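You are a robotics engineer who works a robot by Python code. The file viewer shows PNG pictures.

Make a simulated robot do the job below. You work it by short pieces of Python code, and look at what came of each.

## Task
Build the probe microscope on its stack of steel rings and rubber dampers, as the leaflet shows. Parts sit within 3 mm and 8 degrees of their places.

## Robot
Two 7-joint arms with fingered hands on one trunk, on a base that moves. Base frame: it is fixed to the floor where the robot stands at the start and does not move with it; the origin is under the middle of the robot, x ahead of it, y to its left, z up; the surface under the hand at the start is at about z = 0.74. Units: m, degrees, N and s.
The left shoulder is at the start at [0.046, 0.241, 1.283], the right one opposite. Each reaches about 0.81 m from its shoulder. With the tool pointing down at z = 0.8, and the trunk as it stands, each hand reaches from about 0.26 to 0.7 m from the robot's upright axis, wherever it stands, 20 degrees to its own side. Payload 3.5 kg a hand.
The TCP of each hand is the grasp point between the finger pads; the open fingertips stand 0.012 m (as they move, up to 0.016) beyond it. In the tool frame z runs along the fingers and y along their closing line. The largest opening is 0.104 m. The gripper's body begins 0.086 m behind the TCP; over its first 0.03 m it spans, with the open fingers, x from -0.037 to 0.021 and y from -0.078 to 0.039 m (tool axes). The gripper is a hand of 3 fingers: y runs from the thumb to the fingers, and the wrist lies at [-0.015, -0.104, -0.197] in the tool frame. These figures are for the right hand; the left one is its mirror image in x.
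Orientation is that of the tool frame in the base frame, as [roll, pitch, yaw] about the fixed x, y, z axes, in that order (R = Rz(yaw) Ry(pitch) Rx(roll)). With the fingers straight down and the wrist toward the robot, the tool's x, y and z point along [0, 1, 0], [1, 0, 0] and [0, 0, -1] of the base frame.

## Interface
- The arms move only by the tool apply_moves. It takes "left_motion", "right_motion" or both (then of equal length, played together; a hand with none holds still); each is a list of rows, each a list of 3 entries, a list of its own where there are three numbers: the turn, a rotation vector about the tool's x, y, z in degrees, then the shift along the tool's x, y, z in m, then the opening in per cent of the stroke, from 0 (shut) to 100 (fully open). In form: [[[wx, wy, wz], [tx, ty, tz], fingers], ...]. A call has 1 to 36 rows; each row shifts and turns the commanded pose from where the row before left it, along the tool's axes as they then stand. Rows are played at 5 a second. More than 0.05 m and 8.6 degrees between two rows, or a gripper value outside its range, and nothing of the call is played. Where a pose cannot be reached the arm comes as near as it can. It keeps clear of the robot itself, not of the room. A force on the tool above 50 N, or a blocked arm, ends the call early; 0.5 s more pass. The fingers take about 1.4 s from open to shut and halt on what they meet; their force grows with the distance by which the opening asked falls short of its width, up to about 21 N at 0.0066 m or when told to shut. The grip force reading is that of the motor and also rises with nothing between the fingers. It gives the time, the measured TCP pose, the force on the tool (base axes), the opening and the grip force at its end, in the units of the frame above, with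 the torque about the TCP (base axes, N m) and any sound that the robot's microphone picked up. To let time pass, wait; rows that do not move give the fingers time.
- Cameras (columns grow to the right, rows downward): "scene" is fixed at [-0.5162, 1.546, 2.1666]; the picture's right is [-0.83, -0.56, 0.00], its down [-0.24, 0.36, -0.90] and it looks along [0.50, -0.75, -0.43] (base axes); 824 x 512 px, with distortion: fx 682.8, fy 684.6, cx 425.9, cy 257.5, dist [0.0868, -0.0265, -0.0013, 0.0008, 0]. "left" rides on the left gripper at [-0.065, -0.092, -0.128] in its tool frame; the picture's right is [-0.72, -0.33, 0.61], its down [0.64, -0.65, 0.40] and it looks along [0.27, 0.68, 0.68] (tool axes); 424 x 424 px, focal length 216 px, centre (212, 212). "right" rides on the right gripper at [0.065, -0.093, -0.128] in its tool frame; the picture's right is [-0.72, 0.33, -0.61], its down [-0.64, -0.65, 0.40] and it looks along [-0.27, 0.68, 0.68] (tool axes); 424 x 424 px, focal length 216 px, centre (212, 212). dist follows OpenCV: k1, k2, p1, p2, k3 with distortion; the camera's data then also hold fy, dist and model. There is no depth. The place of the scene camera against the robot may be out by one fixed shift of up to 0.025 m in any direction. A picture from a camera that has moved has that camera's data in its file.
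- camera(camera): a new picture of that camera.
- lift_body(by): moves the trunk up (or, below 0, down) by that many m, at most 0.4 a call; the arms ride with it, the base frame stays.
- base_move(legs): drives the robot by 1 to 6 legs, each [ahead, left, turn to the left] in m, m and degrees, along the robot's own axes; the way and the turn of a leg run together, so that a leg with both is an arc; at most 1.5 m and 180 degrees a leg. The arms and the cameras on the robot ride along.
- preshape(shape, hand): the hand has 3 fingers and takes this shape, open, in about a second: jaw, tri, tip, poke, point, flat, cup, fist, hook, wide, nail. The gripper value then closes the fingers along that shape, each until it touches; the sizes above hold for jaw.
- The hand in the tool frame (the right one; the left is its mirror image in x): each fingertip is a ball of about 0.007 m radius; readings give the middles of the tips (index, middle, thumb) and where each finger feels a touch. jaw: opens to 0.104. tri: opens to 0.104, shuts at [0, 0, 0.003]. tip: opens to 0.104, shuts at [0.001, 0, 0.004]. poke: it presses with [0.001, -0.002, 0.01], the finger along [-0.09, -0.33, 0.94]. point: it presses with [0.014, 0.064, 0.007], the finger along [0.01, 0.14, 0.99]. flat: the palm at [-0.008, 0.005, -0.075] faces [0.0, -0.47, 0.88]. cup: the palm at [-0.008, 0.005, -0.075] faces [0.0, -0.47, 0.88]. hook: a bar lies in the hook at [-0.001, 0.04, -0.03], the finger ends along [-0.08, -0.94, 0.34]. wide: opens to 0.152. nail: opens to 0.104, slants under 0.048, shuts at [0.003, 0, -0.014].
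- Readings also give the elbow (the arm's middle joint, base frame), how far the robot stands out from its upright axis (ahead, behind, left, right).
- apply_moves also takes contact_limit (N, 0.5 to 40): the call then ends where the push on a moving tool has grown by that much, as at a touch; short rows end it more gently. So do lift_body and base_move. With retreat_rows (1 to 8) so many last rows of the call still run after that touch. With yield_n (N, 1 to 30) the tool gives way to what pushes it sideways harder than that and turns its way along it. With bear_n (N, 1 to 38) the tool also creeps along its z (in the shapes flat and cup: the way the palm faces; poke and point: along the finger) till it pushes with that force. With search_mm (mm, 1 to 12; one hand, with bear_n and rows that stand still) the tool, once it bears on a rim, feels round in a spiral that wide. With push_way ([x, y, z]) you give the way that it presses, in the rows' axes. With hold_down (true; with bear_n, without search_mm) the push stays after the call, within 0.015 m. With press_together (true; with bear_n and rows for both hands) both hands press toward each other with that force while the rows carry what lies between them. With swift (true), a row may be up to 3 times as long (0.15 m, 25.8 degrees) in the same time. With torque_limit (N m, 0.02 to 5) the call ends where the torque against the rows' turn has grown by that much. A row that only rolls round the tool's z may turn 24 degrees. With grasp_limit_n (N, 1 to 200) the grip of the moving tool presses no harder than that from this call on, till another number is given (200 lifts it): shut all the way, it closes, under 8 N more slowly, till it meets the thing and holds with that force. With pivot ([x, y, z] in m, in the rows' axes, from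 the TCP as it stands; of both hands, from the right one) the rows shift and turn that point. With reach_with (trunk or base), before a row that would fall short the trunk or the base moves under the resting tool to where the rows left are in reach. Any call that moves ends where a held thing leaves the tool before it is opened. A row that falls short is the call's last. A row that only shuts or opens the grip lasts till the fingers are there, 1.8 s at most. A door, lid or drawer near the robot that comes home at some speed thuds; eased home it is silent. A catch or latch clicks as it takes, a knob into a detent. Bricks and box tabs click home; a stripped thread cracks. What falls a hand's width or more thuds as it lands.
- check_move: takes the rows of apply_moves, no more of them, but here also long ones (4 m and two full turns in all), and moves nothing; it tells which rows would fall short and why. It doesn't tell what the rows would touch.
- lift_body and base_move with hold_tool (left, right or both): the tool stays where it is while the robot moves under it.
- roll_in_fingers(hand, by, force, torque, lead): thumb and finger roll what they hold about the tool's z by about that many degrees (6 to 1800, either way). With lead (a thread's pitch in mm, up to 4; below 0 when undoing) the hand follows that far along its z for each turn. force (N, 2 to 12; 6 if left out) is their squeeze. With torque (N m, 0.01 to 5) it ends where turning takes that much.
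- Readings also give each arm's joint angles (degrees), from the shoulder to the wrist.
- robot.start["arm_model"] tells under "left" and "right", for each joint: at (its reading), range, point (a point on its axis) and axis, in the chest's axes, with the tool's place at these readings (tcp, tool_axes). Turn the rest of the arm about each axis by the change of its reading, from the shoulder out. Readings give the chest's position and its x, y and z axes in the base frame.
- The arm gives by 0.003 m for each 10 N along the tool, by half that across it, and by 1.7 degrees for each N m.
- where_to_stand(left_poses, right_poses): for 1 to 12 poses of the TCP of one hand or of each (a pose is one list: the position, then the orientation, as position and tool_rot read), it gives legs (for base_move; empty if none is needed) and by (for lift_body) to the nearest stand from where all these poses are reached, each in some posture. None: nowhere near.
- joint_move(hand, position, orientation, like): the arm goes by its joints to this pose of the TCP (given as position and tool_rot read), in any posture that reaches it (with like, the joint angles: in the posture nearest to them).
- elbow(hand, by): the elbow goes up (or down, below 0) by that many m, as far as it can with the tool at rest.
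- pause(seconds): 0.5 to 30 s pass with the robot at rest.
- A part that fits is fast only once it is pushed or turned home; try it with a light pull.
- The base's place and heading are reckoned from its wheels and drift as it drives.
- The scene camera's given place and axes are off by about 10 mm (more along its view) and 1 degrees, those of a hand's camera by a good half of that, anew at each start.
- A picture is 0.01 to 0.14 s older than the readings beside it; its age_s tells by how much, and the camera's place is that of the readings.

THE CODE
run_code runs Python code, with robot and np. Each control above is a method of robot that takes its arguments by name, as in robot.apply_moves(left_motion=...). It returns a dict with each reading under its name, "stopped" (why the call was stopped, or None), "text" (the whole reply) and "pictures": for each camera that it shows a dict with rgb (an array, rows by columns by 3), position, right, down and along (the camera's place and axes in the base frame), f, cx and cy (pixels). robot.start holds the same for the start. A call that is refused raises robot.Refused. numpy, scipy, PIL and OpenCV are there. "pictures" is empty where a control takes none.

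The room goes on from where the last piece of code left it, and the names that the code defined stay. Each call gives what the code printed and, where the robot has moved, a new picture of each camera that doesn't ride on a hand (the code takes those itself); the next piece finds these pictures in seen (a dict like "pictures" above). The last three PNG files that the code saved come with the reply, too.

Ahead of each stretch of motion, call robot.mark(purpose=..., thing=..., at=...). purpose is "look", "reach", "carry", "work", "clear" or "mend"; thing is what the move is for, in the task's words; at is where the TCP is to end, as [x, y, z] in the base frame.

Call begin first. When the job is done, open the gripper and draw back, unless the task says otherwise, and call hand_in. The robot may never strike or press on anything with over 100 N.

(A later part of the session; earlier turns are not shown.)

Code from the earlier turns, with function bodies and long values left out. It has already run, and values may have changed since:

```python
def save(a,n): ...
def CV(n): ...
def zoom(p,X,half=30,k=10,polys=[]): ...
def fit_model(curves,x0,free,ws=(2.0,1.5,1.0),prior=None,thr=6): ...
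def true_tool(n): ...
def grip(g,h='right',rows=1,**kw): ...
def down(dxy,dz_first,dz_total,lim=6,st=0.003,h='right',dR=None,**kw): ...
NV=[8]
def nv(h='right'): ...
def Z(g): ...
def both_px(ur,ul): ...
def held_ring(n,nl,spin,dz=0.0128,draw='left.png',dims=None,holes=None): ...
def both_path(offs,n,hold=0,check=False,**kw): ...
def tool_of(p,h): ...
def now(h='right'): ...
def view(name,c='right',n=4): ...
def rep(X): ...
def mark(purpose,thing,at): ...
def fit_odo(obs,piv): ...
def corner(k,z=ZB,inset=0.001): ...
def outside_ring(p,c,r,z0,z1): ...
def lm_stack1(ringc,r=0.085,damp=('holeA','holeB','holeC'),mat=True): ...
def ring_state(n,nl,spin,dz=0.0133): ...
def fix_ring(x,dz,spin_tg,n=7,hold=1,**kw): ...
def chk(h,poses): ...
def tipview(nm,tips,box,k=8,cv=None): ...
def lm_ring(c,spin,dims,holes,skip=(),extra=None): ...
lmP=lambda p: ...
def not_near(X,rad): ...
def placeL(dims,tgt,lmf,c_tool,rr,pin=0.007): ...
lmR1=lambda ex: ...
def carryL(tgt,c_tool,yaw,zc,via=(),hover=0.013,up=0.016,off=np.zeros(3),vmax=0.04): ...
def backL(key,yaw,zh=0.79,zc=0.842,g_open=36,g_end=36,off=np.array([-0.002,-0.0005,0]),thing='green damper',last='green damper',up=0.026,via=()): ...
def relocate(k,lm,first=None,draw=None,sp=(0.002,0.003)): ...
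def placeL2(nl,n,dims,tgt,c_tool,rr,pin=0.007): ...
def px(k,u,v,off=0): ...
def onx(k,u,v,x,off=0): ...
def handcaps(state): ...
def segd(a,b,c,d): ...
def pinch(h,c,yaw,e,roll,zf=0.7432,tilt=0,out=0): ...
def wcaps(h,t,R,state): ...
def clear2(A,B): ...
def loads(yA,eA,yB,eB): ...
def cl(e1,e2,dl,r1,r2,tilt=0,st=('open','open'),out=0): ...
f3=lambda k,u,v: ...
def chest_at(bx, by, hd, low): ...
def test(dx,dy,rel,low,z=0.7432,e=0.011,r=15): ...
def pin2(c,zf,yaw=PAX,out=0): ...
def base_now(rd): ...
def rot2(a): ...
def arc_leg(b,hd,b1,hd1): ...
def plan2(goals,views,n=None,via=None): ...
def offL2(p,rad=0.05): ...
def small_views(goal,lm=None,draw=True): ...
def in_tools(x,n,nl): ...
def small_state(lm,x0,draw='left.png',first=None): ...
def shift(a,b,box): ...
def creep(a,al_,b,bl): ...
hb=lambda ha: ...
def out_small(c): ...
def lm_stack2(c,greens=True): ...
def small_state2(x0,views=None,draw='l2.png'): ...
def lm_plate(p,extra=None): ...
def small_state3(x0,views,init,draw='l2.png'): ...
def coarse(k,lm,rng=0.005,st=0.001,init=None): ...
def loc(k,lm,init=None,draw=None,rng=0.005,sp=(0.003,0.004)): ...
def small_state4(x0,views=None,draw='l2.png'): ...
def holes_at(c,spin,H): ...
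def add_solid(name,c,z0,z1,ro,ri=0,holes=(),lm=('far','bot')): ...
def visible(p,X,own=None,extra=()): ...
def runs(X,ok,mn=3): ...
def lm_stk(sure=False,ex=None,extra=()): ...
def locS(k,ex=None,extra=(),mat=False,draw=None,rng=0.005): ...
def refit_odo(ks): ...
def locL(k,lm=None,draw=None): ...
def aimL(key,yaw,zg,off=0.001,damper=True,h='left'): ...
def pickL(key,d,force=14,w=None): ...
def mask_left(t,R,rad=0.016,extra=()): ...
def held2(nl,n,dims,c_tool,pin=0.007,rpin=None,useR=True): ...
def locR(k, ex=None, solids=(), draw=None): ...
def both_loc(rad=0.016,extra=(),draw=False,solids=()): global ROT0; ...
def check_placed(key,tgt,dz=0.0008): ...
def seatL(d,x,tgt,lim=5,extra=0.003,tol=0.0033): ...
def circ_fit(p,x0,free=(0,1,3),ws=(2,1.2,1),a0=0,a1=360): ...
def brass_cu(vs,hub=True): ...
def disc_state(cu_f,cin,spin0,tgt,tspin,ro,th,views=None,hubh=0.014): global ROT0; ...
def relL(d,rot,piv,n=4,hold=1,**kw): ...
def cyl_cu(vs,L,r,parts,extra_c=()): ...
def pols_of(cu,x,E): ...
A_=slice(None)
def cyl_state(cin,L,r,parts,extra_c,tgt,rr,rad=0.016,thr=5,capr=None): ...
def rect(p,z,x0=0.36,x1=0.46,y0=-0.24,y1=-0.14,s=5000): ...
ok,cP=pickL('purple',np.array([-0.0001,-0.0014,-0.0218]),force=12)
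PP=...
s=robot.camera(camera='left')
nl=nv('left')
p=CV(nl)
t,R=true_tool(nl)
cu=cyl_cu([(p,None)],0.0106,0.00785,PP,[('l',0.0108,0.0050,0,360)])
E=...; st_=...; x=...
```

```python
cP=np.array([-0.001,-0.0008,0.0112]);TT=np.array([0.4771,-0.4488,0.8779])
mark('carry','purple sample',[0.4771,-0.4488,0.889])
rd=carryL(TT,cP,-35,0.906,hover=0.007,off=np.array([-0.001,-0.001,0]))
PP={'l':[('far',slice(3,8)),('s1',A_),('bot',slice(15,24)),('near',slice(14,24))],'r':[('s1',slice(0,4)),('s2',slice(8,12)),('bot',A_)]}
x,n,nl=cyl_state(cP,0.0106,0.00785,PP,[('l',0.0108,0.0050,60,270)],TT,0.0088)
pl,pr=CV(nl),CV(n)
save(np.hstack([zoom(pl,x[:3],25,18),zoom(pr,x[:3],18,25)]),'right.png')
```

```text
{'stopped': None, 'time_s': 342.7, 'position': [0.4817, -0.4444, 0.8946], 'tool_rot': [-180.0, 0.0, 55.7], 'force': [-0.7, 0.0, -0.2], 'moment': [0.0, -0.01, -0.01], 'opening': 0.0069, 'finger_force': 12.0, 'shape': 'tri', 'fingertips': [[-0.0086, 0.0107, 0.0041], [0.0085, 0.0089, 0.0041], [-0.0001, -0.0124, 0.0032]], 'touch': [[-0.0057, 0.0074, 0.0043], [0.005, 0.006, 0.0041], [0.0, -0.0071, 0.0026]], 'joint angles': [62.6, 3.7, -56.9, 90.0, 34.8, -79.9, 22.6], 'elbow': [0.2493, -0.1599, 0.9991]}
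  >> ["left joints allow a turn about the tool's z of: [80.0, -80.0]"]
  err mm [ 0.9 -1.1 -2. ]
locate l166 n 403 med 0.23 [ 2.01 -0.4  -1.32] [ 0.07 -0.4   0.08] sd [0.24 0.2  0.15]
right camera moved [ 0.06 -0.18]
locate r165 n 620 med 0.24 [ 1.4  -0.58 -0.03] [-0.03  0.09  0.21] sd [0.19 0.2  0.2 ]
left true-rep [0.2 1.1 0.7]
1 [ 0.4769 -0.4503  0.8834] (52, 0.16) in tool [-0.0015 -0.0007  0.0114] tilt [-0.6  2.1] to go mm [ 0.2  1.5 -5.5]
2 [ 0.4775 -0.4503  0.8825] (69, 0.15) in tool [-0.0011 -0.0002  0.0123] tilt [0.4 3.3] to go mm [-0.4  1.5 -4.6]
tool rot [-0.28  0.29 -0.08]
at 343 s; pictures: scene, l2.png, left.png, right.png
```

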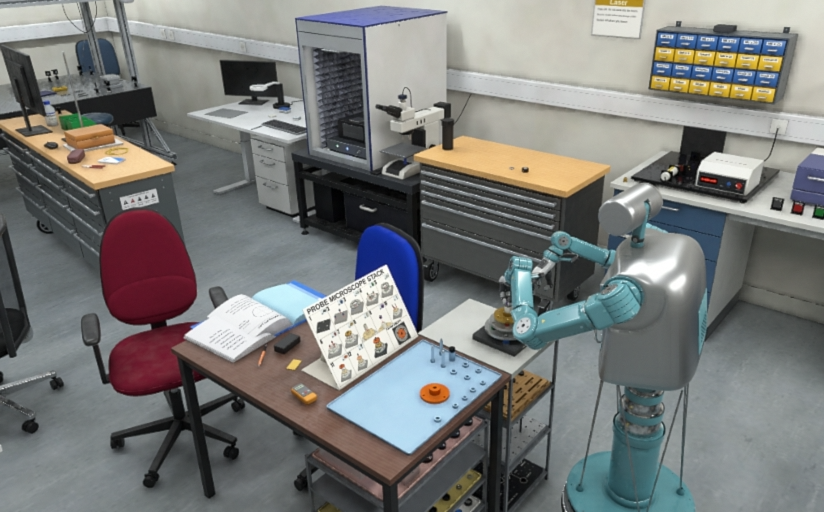

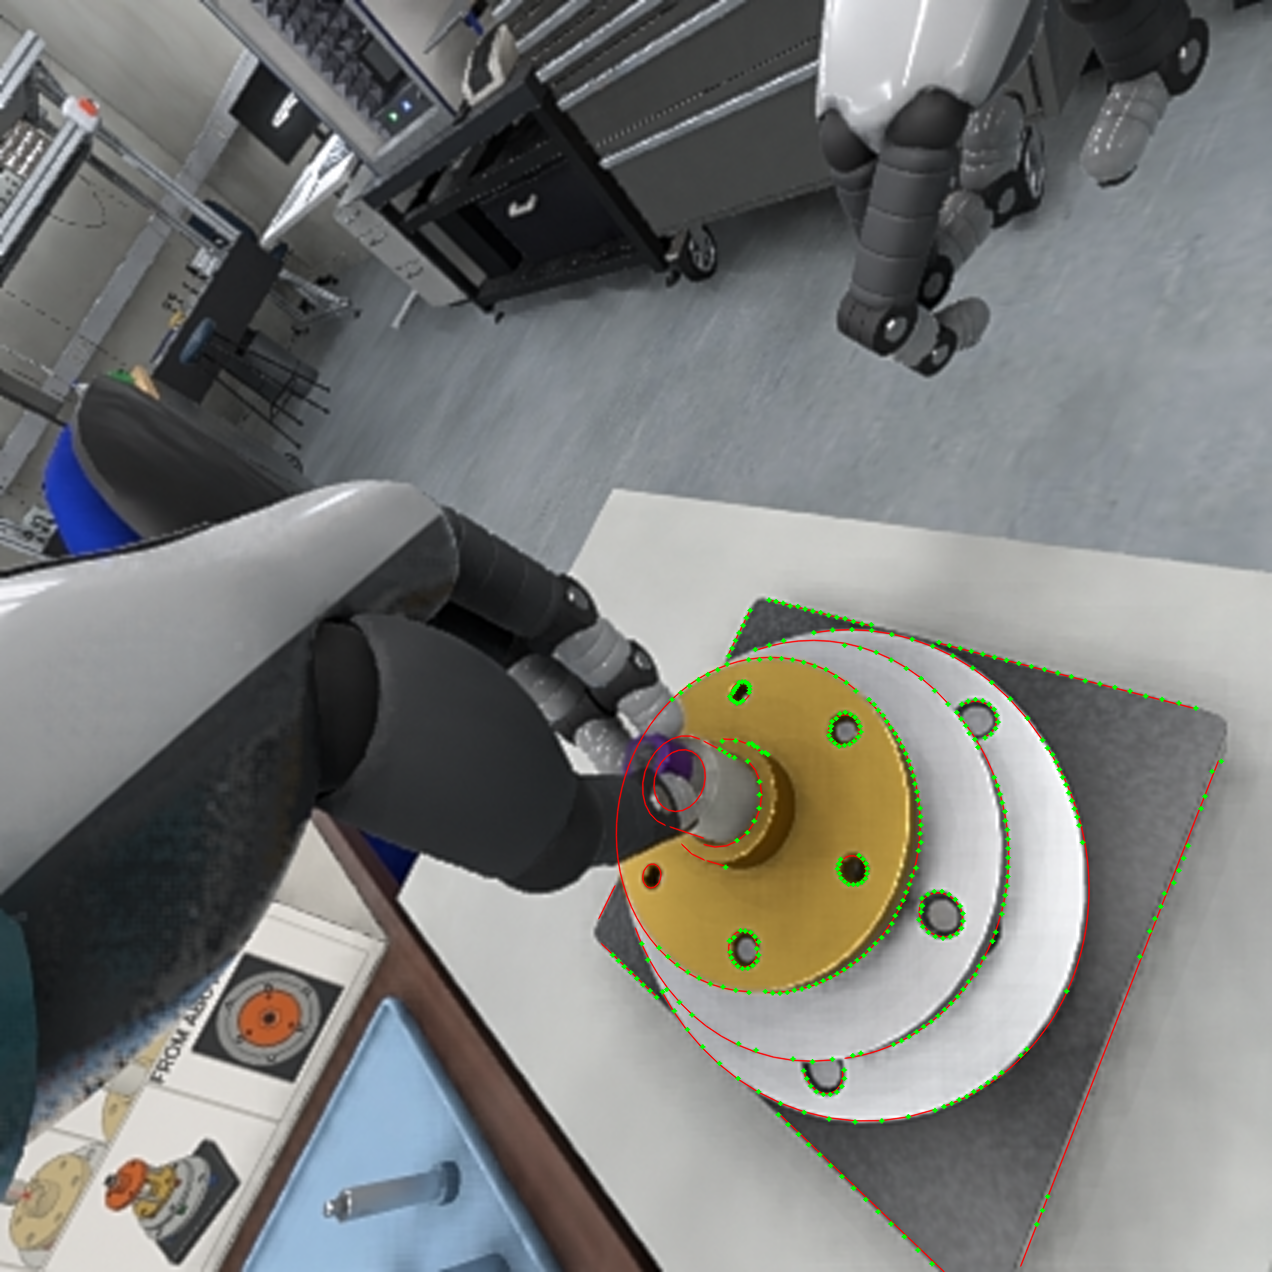

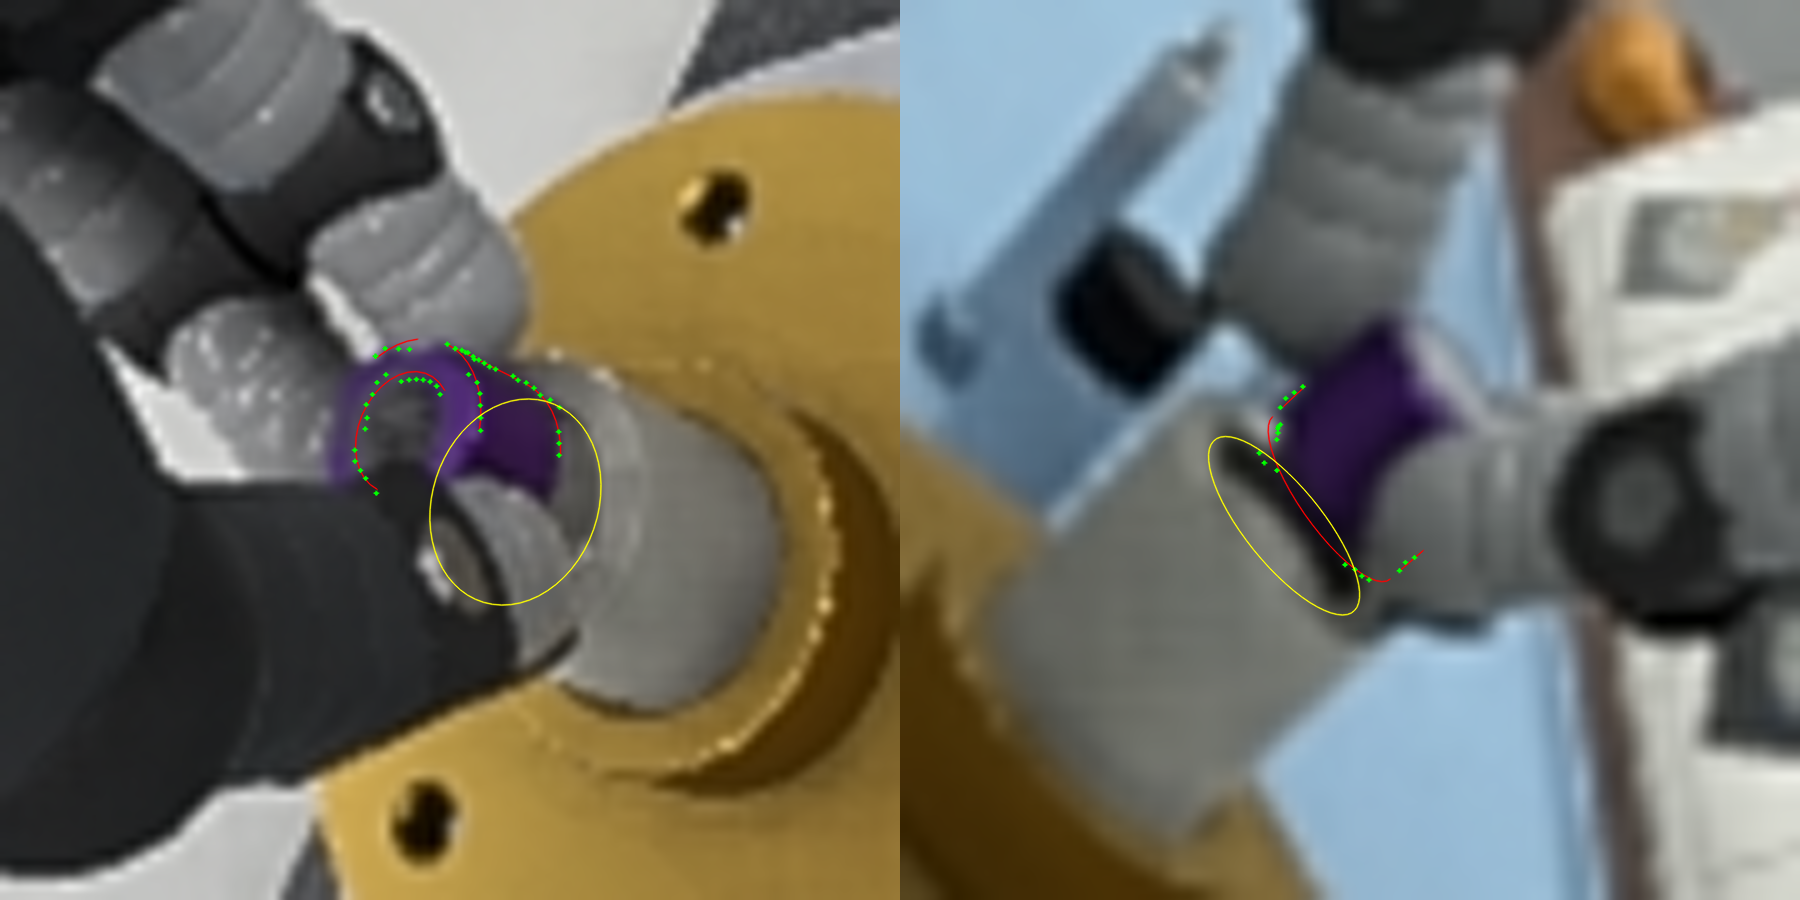

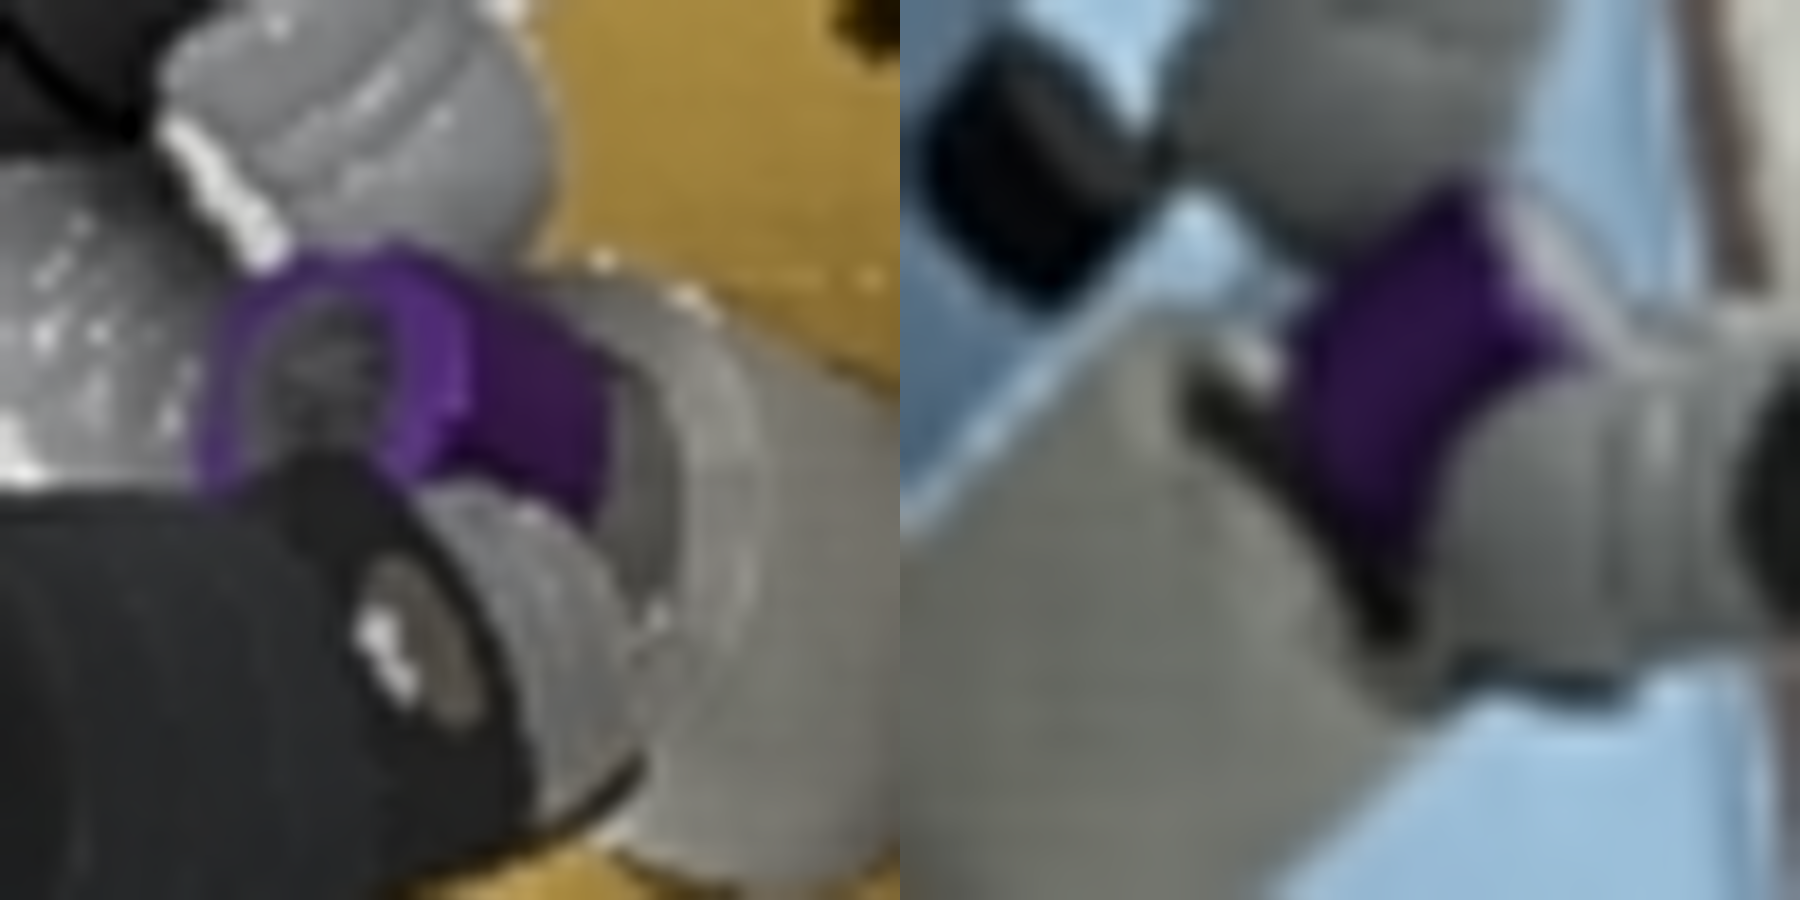

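```python
rd=relL([-0.0002,0.0015,-0.003],[0,0,0],x[:3],n=2,hold=1)
cP=np.array([-0.0013,-0.0005,0.0118])
PP={'l':[('far',slice(3,8)),('s1',A_),('bot',slice(15,24)),('near',slice(14,24))],'r':[('s2',slice(6,12)),('bot',slice(0,6)),('near',slice(0,8))]}
x,n,nl=cyl_state(cP,0.0110,0.00785,PP,[('l',0.0112,0.0049,60,270)],TT,0.0088)
pl,pr=CV(nl),CV(n)
save(np.hstack([zoom(pl,x[:3],25,18),zoom(pr,x[:3],18,25)]),'right.png')
```

```text
{'stopped': None, 'time_s': 343.4, 'position': [0.4811, -0.4439, 0.8934], 'tool_rot': [179.9, 0.1, 55.7], 'force': [-0.6, -1.0, -0.8], 'moment': [0.01, -0.01, -0.02], 'opening': 0.0069, 'finger_force': 12.3, 'shape': 'tri', 'fingertips': [[-0.0086, 0.0107, 0.0041], [0.0085, 0.0089, 0.0041], [-0.0001, -0.0124, 0.0032]], 'touch': [[-0.0055, 0.0071, 0.0036], [0.005, 0.0055, 0.0044], [-0.0007, -0.0077, 0.0029]], 'joint angles': [62.2, 4.2, -56.9, 90.3, 34.8, -79.6, 22.5], 'elbow': [0.2455, -0.1595, 0.9935]}
  >> ["left joints allow a turn about the tool's z of: [80.0, -80.0]"]
locate l168 n 408 med 0.26 [ 1.1   0.77 -0.29] [-0.13 -0.28 -0.01] sd [0.26 0.22 0.16]
left true-rep [ 1.1 -0.2  0.2]
1 [ 0.4772 -0.4488  0.8809] (55, 0.22) in tool [-0.0017 -0.0001  0.0118] tilt [-4.6 -0.7] to go mm [-0.1 -0.  -3. ]
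2 [ 0.4775 -0.4487  0.8805] (66, 0.16) in tool [-0.0014  0.      0.0122] tilt [-3.   0.9] to go mm [-0.4 -0.1 -2.6]
tool rot [-0.3   0.06  0.01]
at 343 s; pictures: scene, l2.png, left.png, right.png
```

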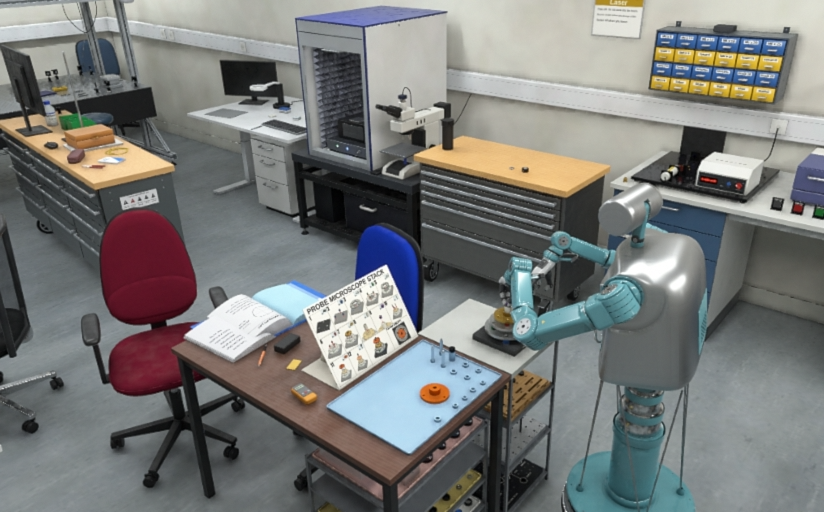

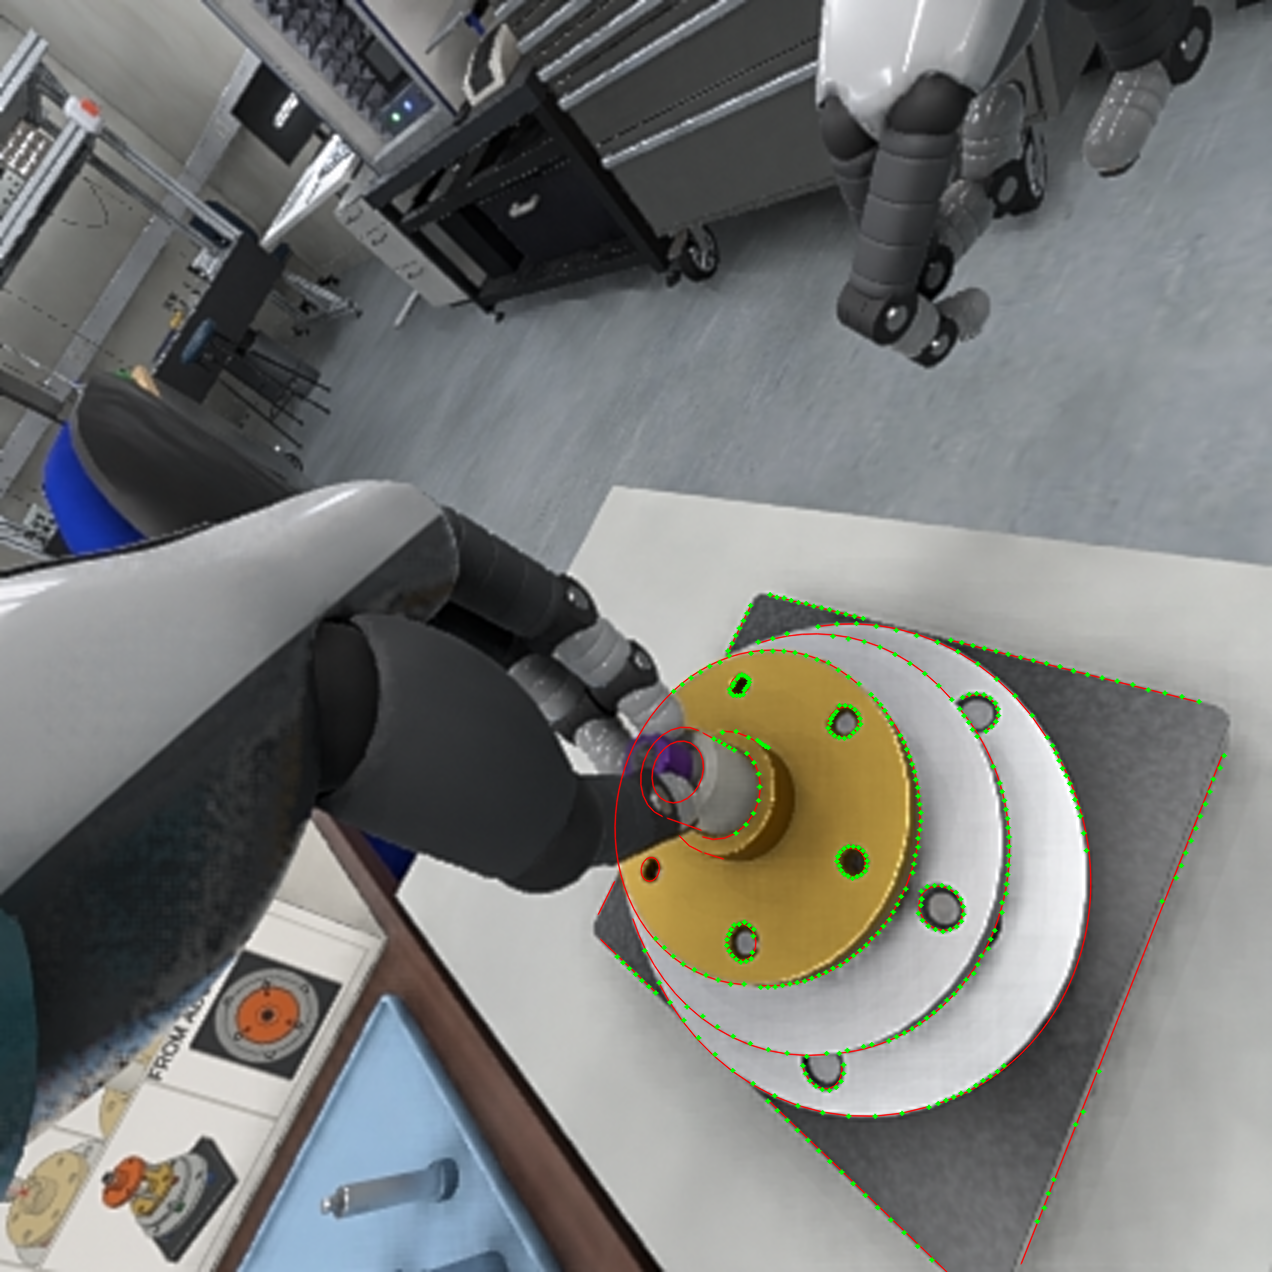

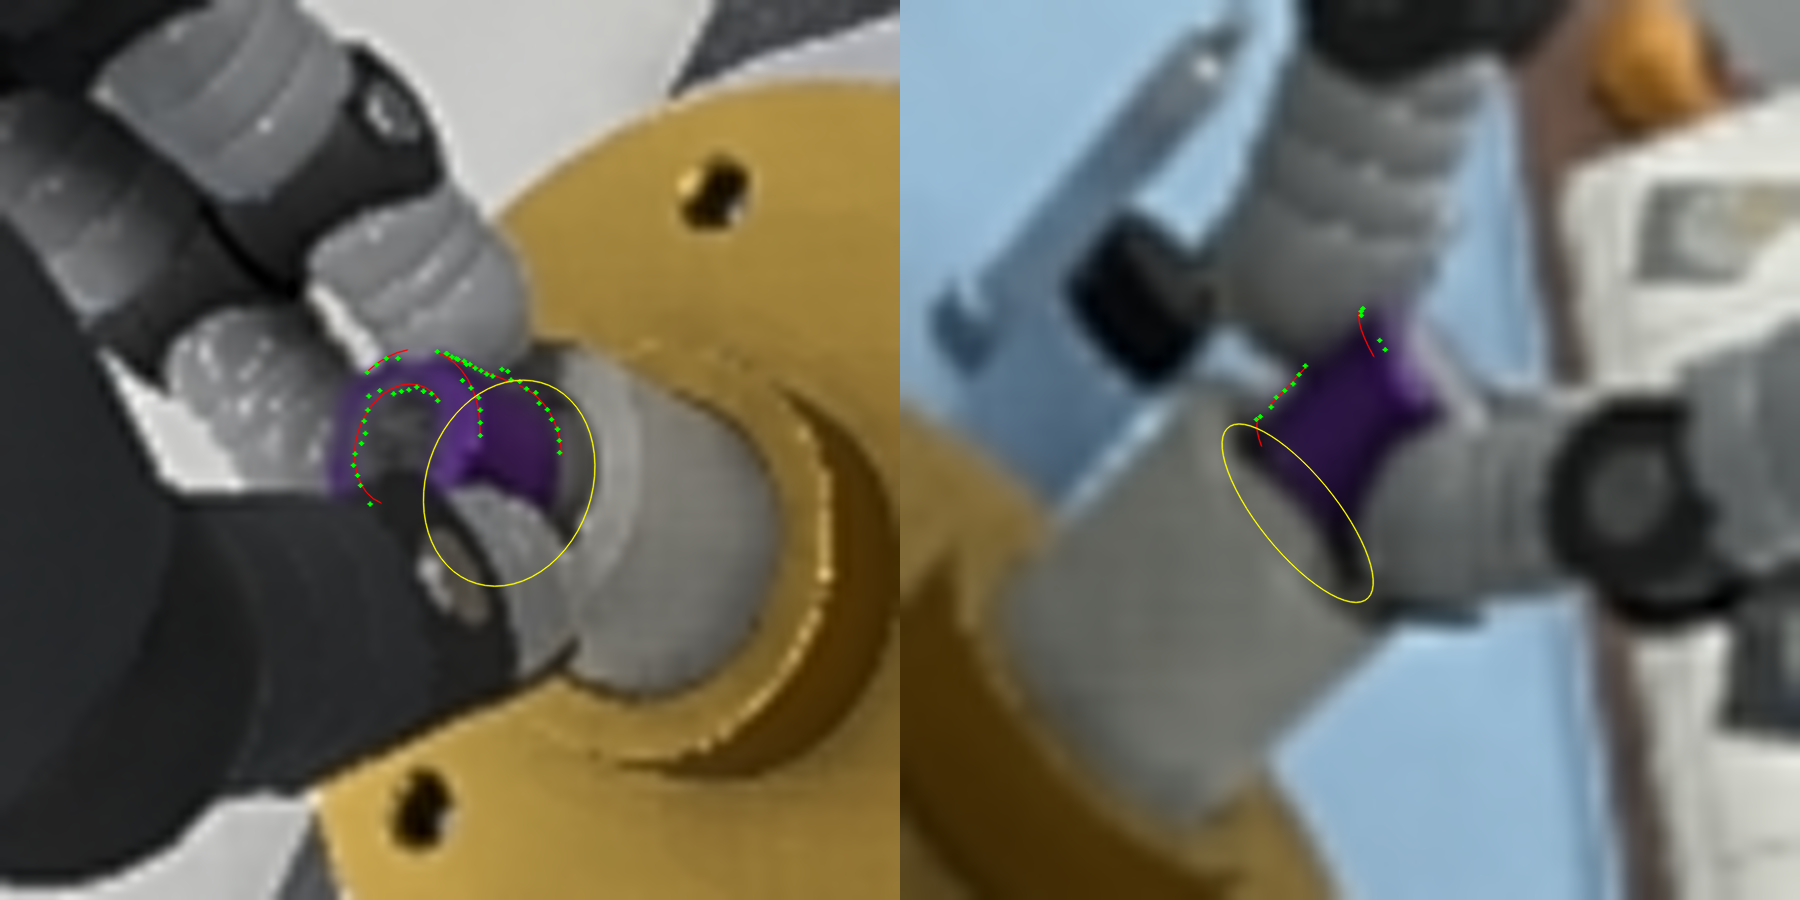

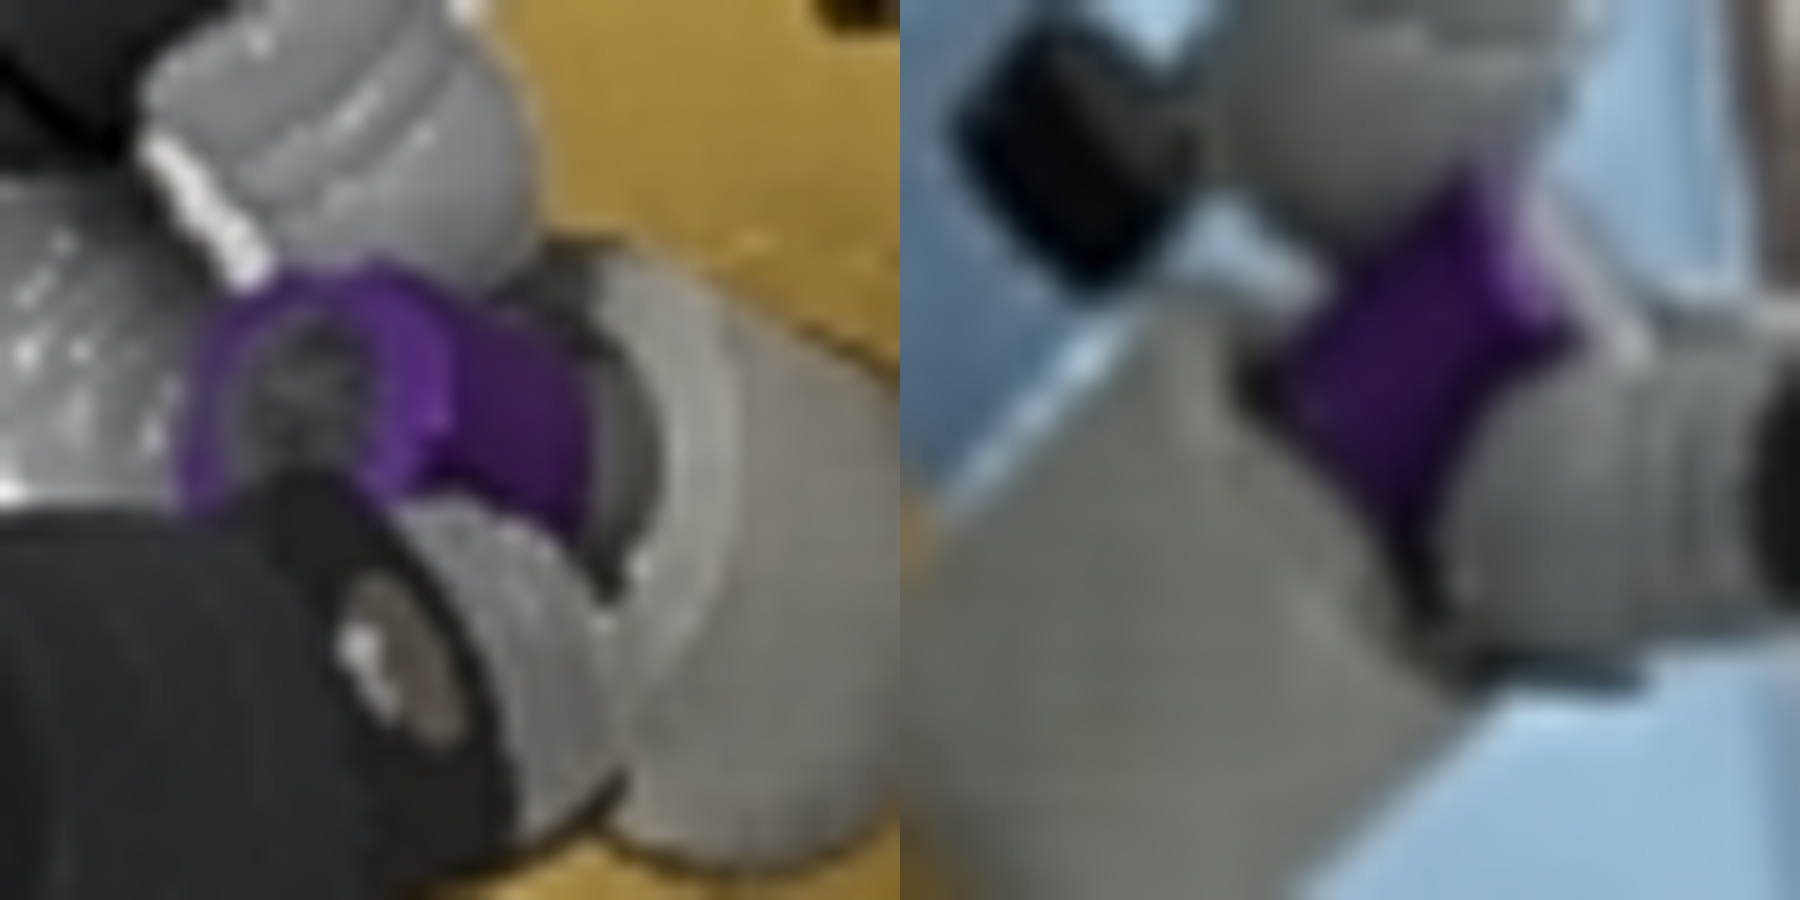

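```python
rd=down((-0.0003,0.0001),0.002,0.0072,lim=5,st=0.0018,h='left')
PP={'l':[('far',slice(3,8)),('s1',slice(5,12)),('near',slice(14,24))],'r':[('s2',slice(6,10)),('near',slice(0,8))]}
x,n,nl=cyl_state(np.array([-0.0014,0,0.012]),0.0110,0.00785,PP,[('l',0.0112,0.0049,60,270)],TT,0.0088)
pl,pr=CV(nl),CV(n)
save(np.hstack([zoom(pl,x[:3],25,18),zoom(pr,x[:3],18,25)]),'right.png')
```

```text
{'stopped': "stopped in row 5 (left hand): the force on the tool changed by as much as was asked; the commanded pose now lies on the row's line, as far along as the tool got", 'time_s': 345.2, 'position': [0.4826, -0.443, 0.8912], 'tool_rot': [179.7, -0.1, 55.7], 'force': [0.4, -0.2, 1.4], 'moment': [0.02, -0.03, 0.04], 'opening': 0.0068, 'finger_force': 12.2, 'shape': 'tri', 'fingertips': [[-0.0086, 0.0107, 0.0041], [0.0085, 0.0089, 0.0041], [0.0007, -0.0131, 0.0028]], 'touch': [[-0.0063, 0.0064, 0.0045], [0.0054, 0.006, 0.0052], [-0.0004, -0.0073, 0.0027]], 'joint angles': [61.9, 4.2, -57.0, 90.2, 34.4, -78.9, 22.3], 'elbow': [0.25, -0.1597, 0.9953]}
  >> ["left joints allow a turn about the tool's z of: [80.0, -80.0]", "stopped in row 5 (left hand): the force on the tool changed by as much as was asked; the commanded pose now lies on the row's line, as far along as the tool got"]
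  moved mm [ 0.5 -0.2 -2.4] at [ 0.4776 -0.4474  0.8902]
locate l170 n 399 med 0.22 [ 1.51  1.11 -0.36] [-0.13 -0.42 -0.05] sd [0.23 0.17 0.13]
left true-rep [ 1.5 -0.3  0.1]
1 [ 0.4773 -0.4486  0.8784] (41, 0.22) in tool [-0.0017 -0.001   0.0118] tilt [-3.3  1.7] to go mm [-0.2 -0.2 -0.5]
2 [ 0.4783 -0.4485  0.8772] (52, 0.25) in tool [-0.001  -0.0003  0.013 ] tilt [-2.   2.3] to go mm [-1.2 -0.3  0.7]
tool rot [-0.42  0.14  0.05]
at 345 s; pictures: scene, l2.png, left.png, right.png
```

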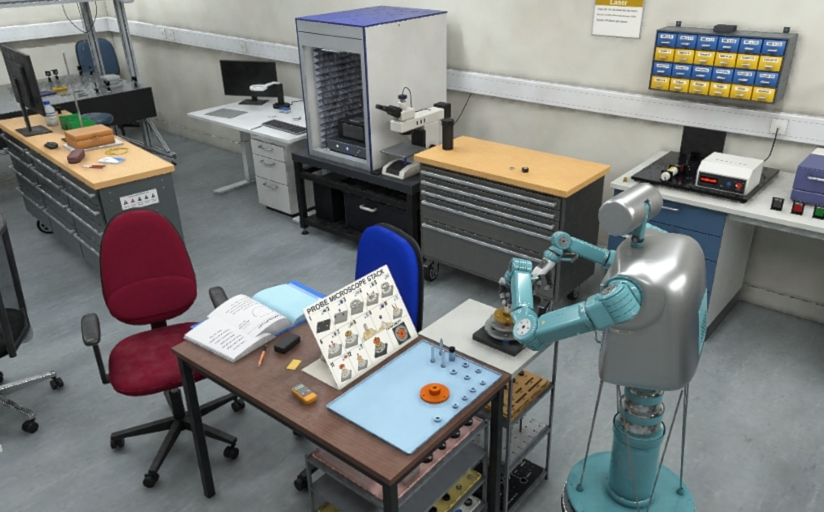

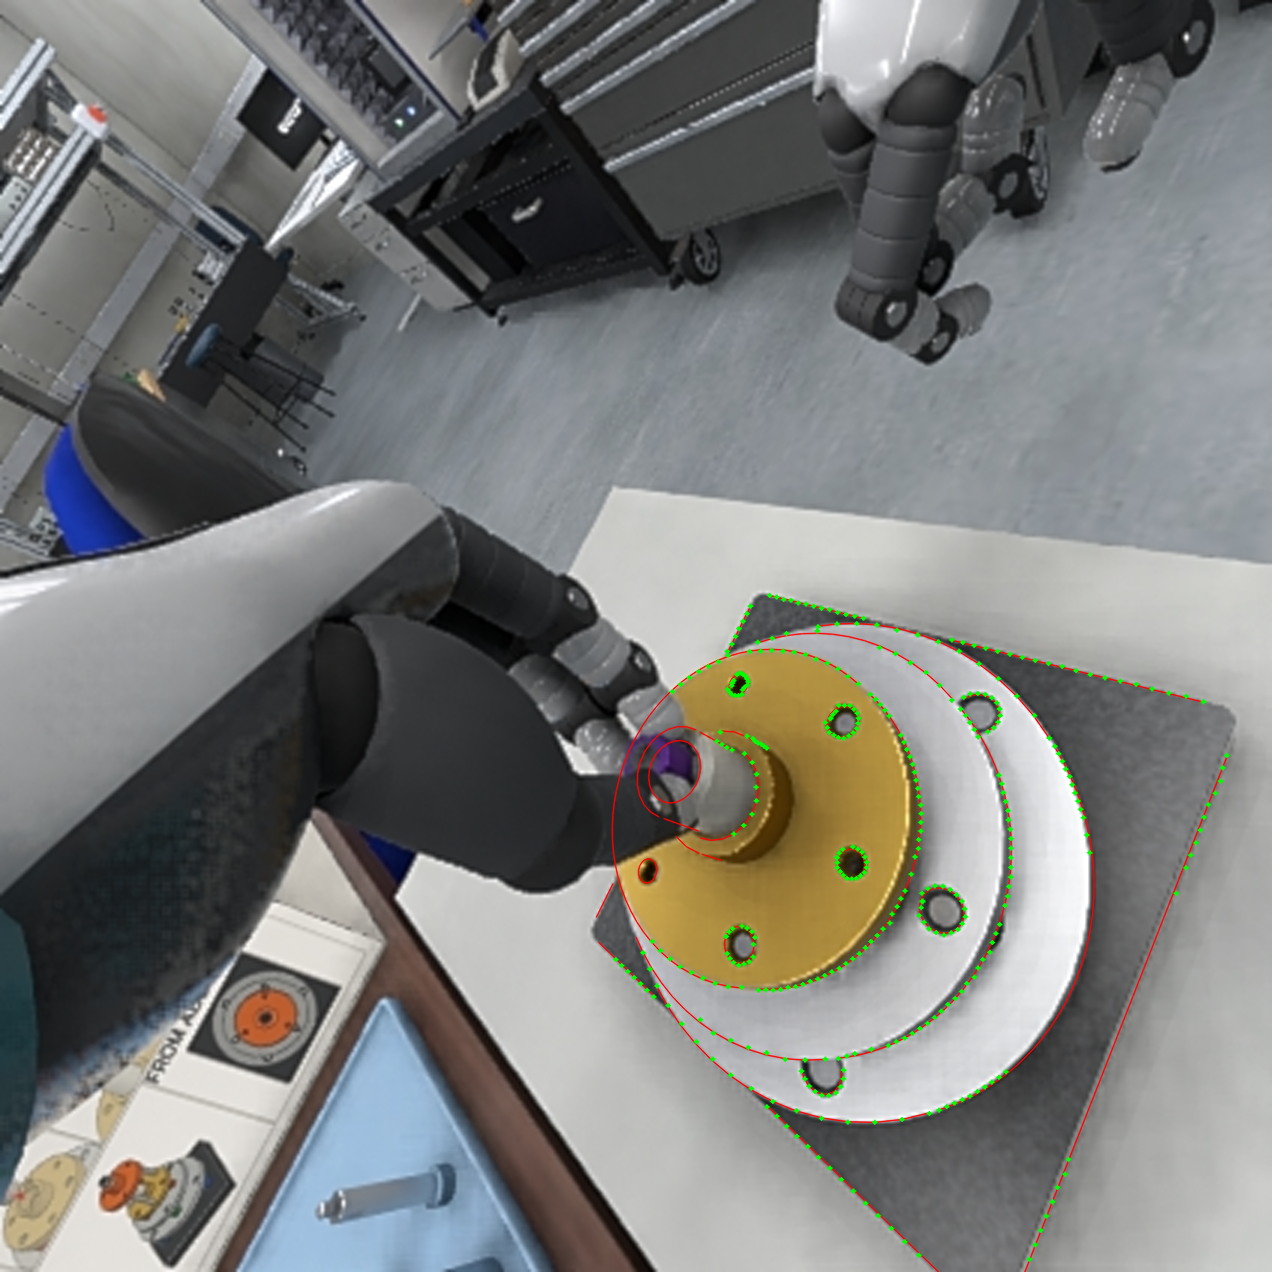

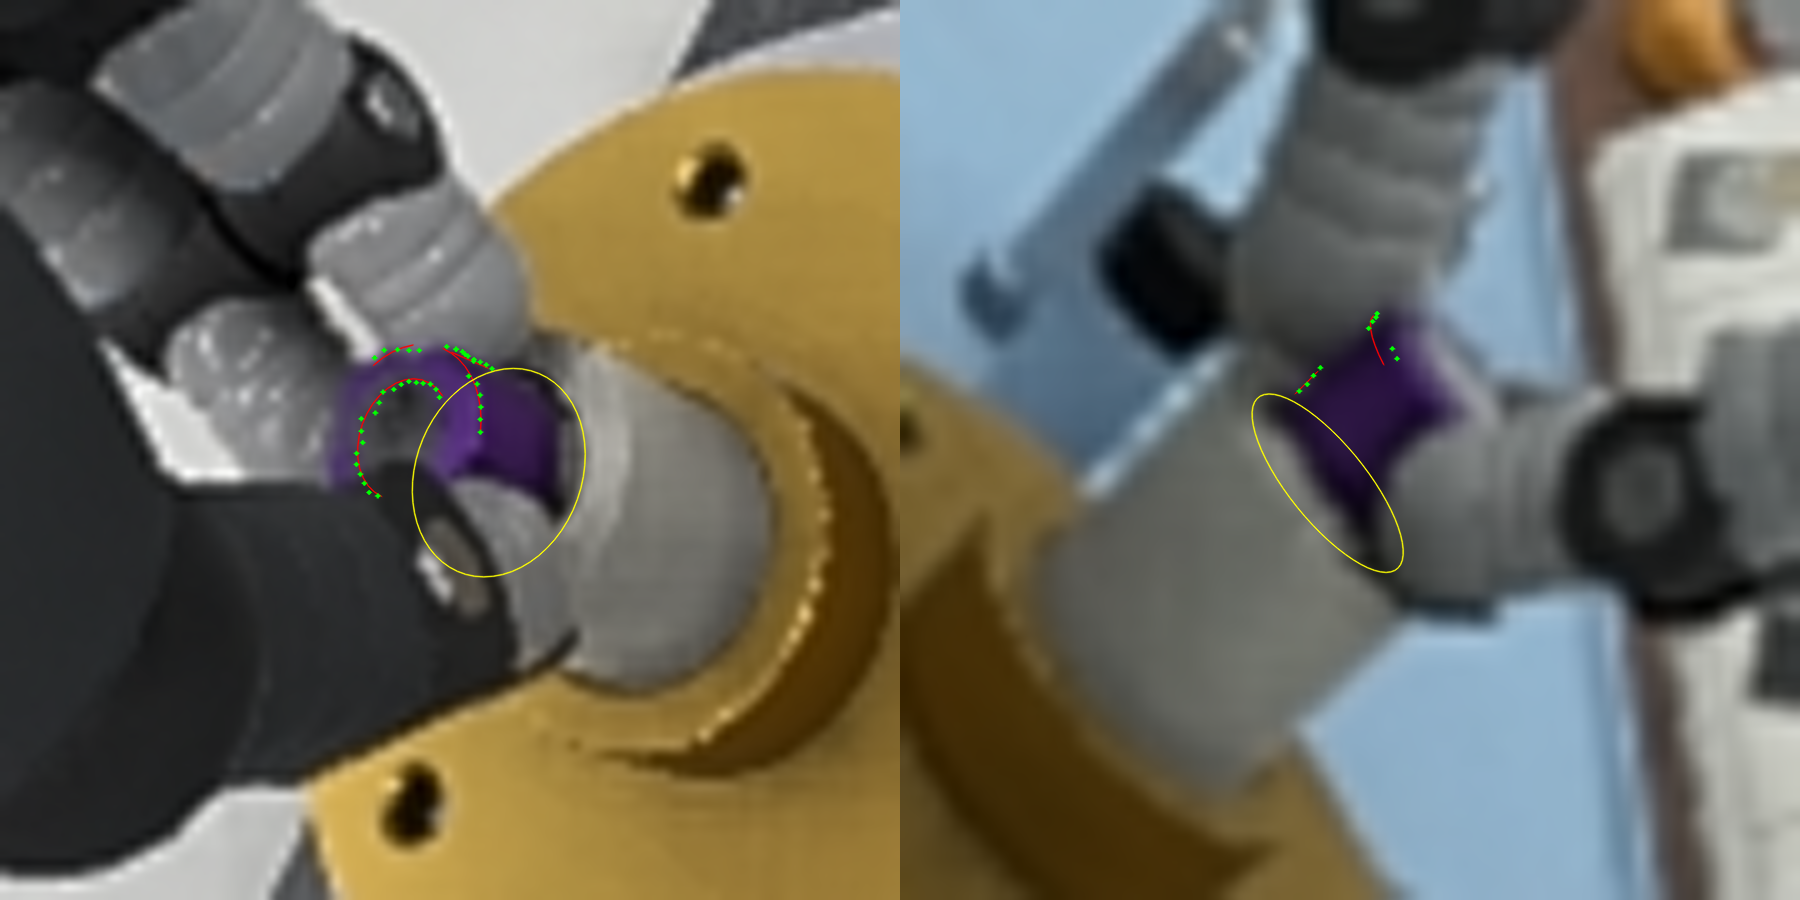

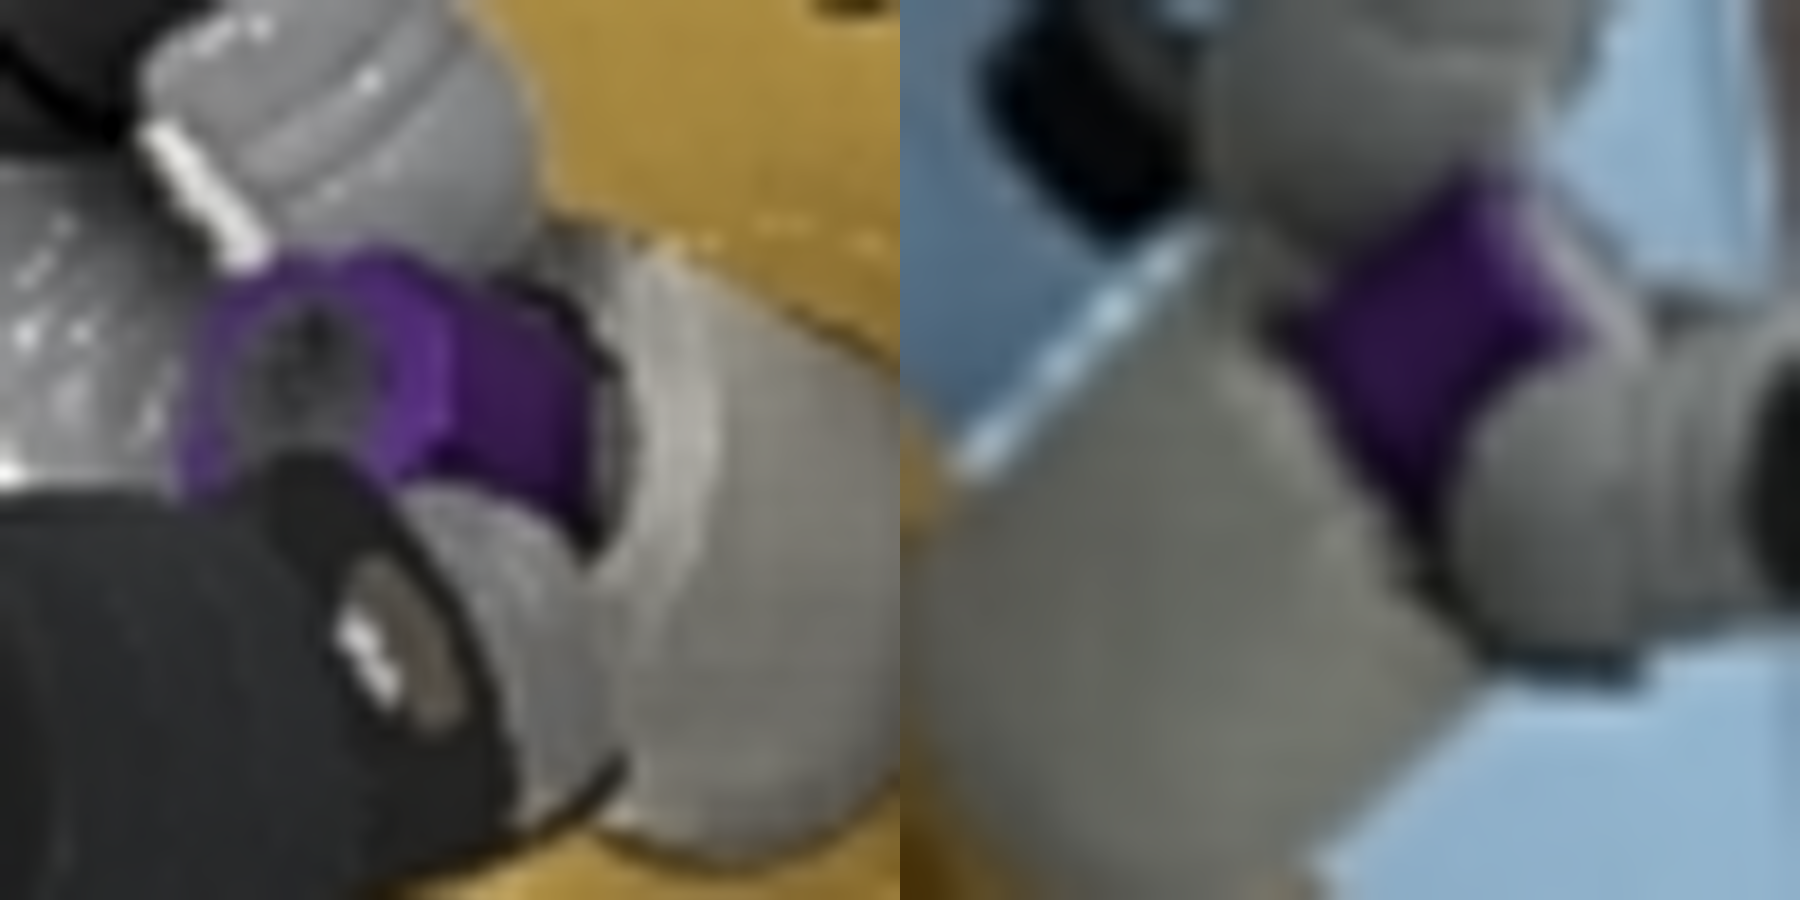

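```python
rd=down((-0.0007,0.0),0.0004,0.0044,lim=6,st=0.001,h='left')
x,n,nl=cyl_state(np.array([-0.0014,0,0.012]),0.0110,0.00785,PP,[('l',0.0112,0.0049,60,270)],TT,0.0088)
pl,pr=CV(nl),CV(n);print(true_tool(nl)[0])
save(np.hstack([zoom(pl,x[:3],25,18),zoom(pr,x[:3],18,25)]),'right.png')
```

```text
{'stopped': "stopped in row 6 (left hand): the force on the tool changed by as much as was asked; the commanded pose now lies on the row's line, as far along as the tool got", 'time_s': 347.2, 'position': [0.4824, -0.4428, 0.891], 'tool_rot': [179.4, 0.0, 55.8], 'force': [-0.4, 0.3, 1.7], 'moment': [0.0, 0.0, 0.02], 'opening': 0.007, 'finger_force': 12.6, 'shape': 'tri', 'fingertips': [[-0.0086, 0.0107, 0.0041], [0.0085, 0.0089, 0.0041], [0.0007, -0.0131, 0.0028]], 'touch': [[-0.0063, 0.0069, 0.0047], [0.0062, 0.0069, 0.0064], [-0.0001, -0.0073, 0.0029]], 'joint angles': [61.7, 4.4, -57.0, 90.5, 34.2, -78.8, 22.4], 'elbow': [0.2446, -0.1582, 0.9939]}
  >> ["left joints allow a turn about the tool's z of: [80.0, -80.0]", "stopped in row 6 (left hand): the force on the tool changed by as much as was asked; the commanded pose now lies on the row's line, as far along as the tool got"]
  moved mm [ 0.8 -1.6 -0.9] at [ 0.4784 -0.449   0.8892]
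locate l172 n 414 med 0.23 [ 2.08 -1.23 -0.92] [-0.19 -0.28  0.04] sd [0.23 0.18 0.14]
right camera moved [0.14 0.11]
locate r171 n 620 med 0.22 [ 1.65 -0.69 -0.11] [-0.03  0.06  0.2 ] sd [0.19 0.19 0.2 ]
left true-rep [0.2 1.6 0.9]
1 [ 0.4778 -0.4485  0.878 ] (39, 0.16) in tool [-0.0013 -0.0002  0.0121] tilt [-2.8  0.1] to go mm [-0.7 -0.3 -0.1]
2 [ 0.4778 -0.4485  0.8779] (50, 0.14) in tool [-0.0012 -0.0002  0.0123] tilt [-2.3  0.8] to go mm [-0.7 -0.3  0. ]
tool rot [-0.34  0.   -0.04]
[ 0.47859906 -0.44743279  0.89014244]
at 347 s; pictures: scene, l2.png, left.png, right.png
```

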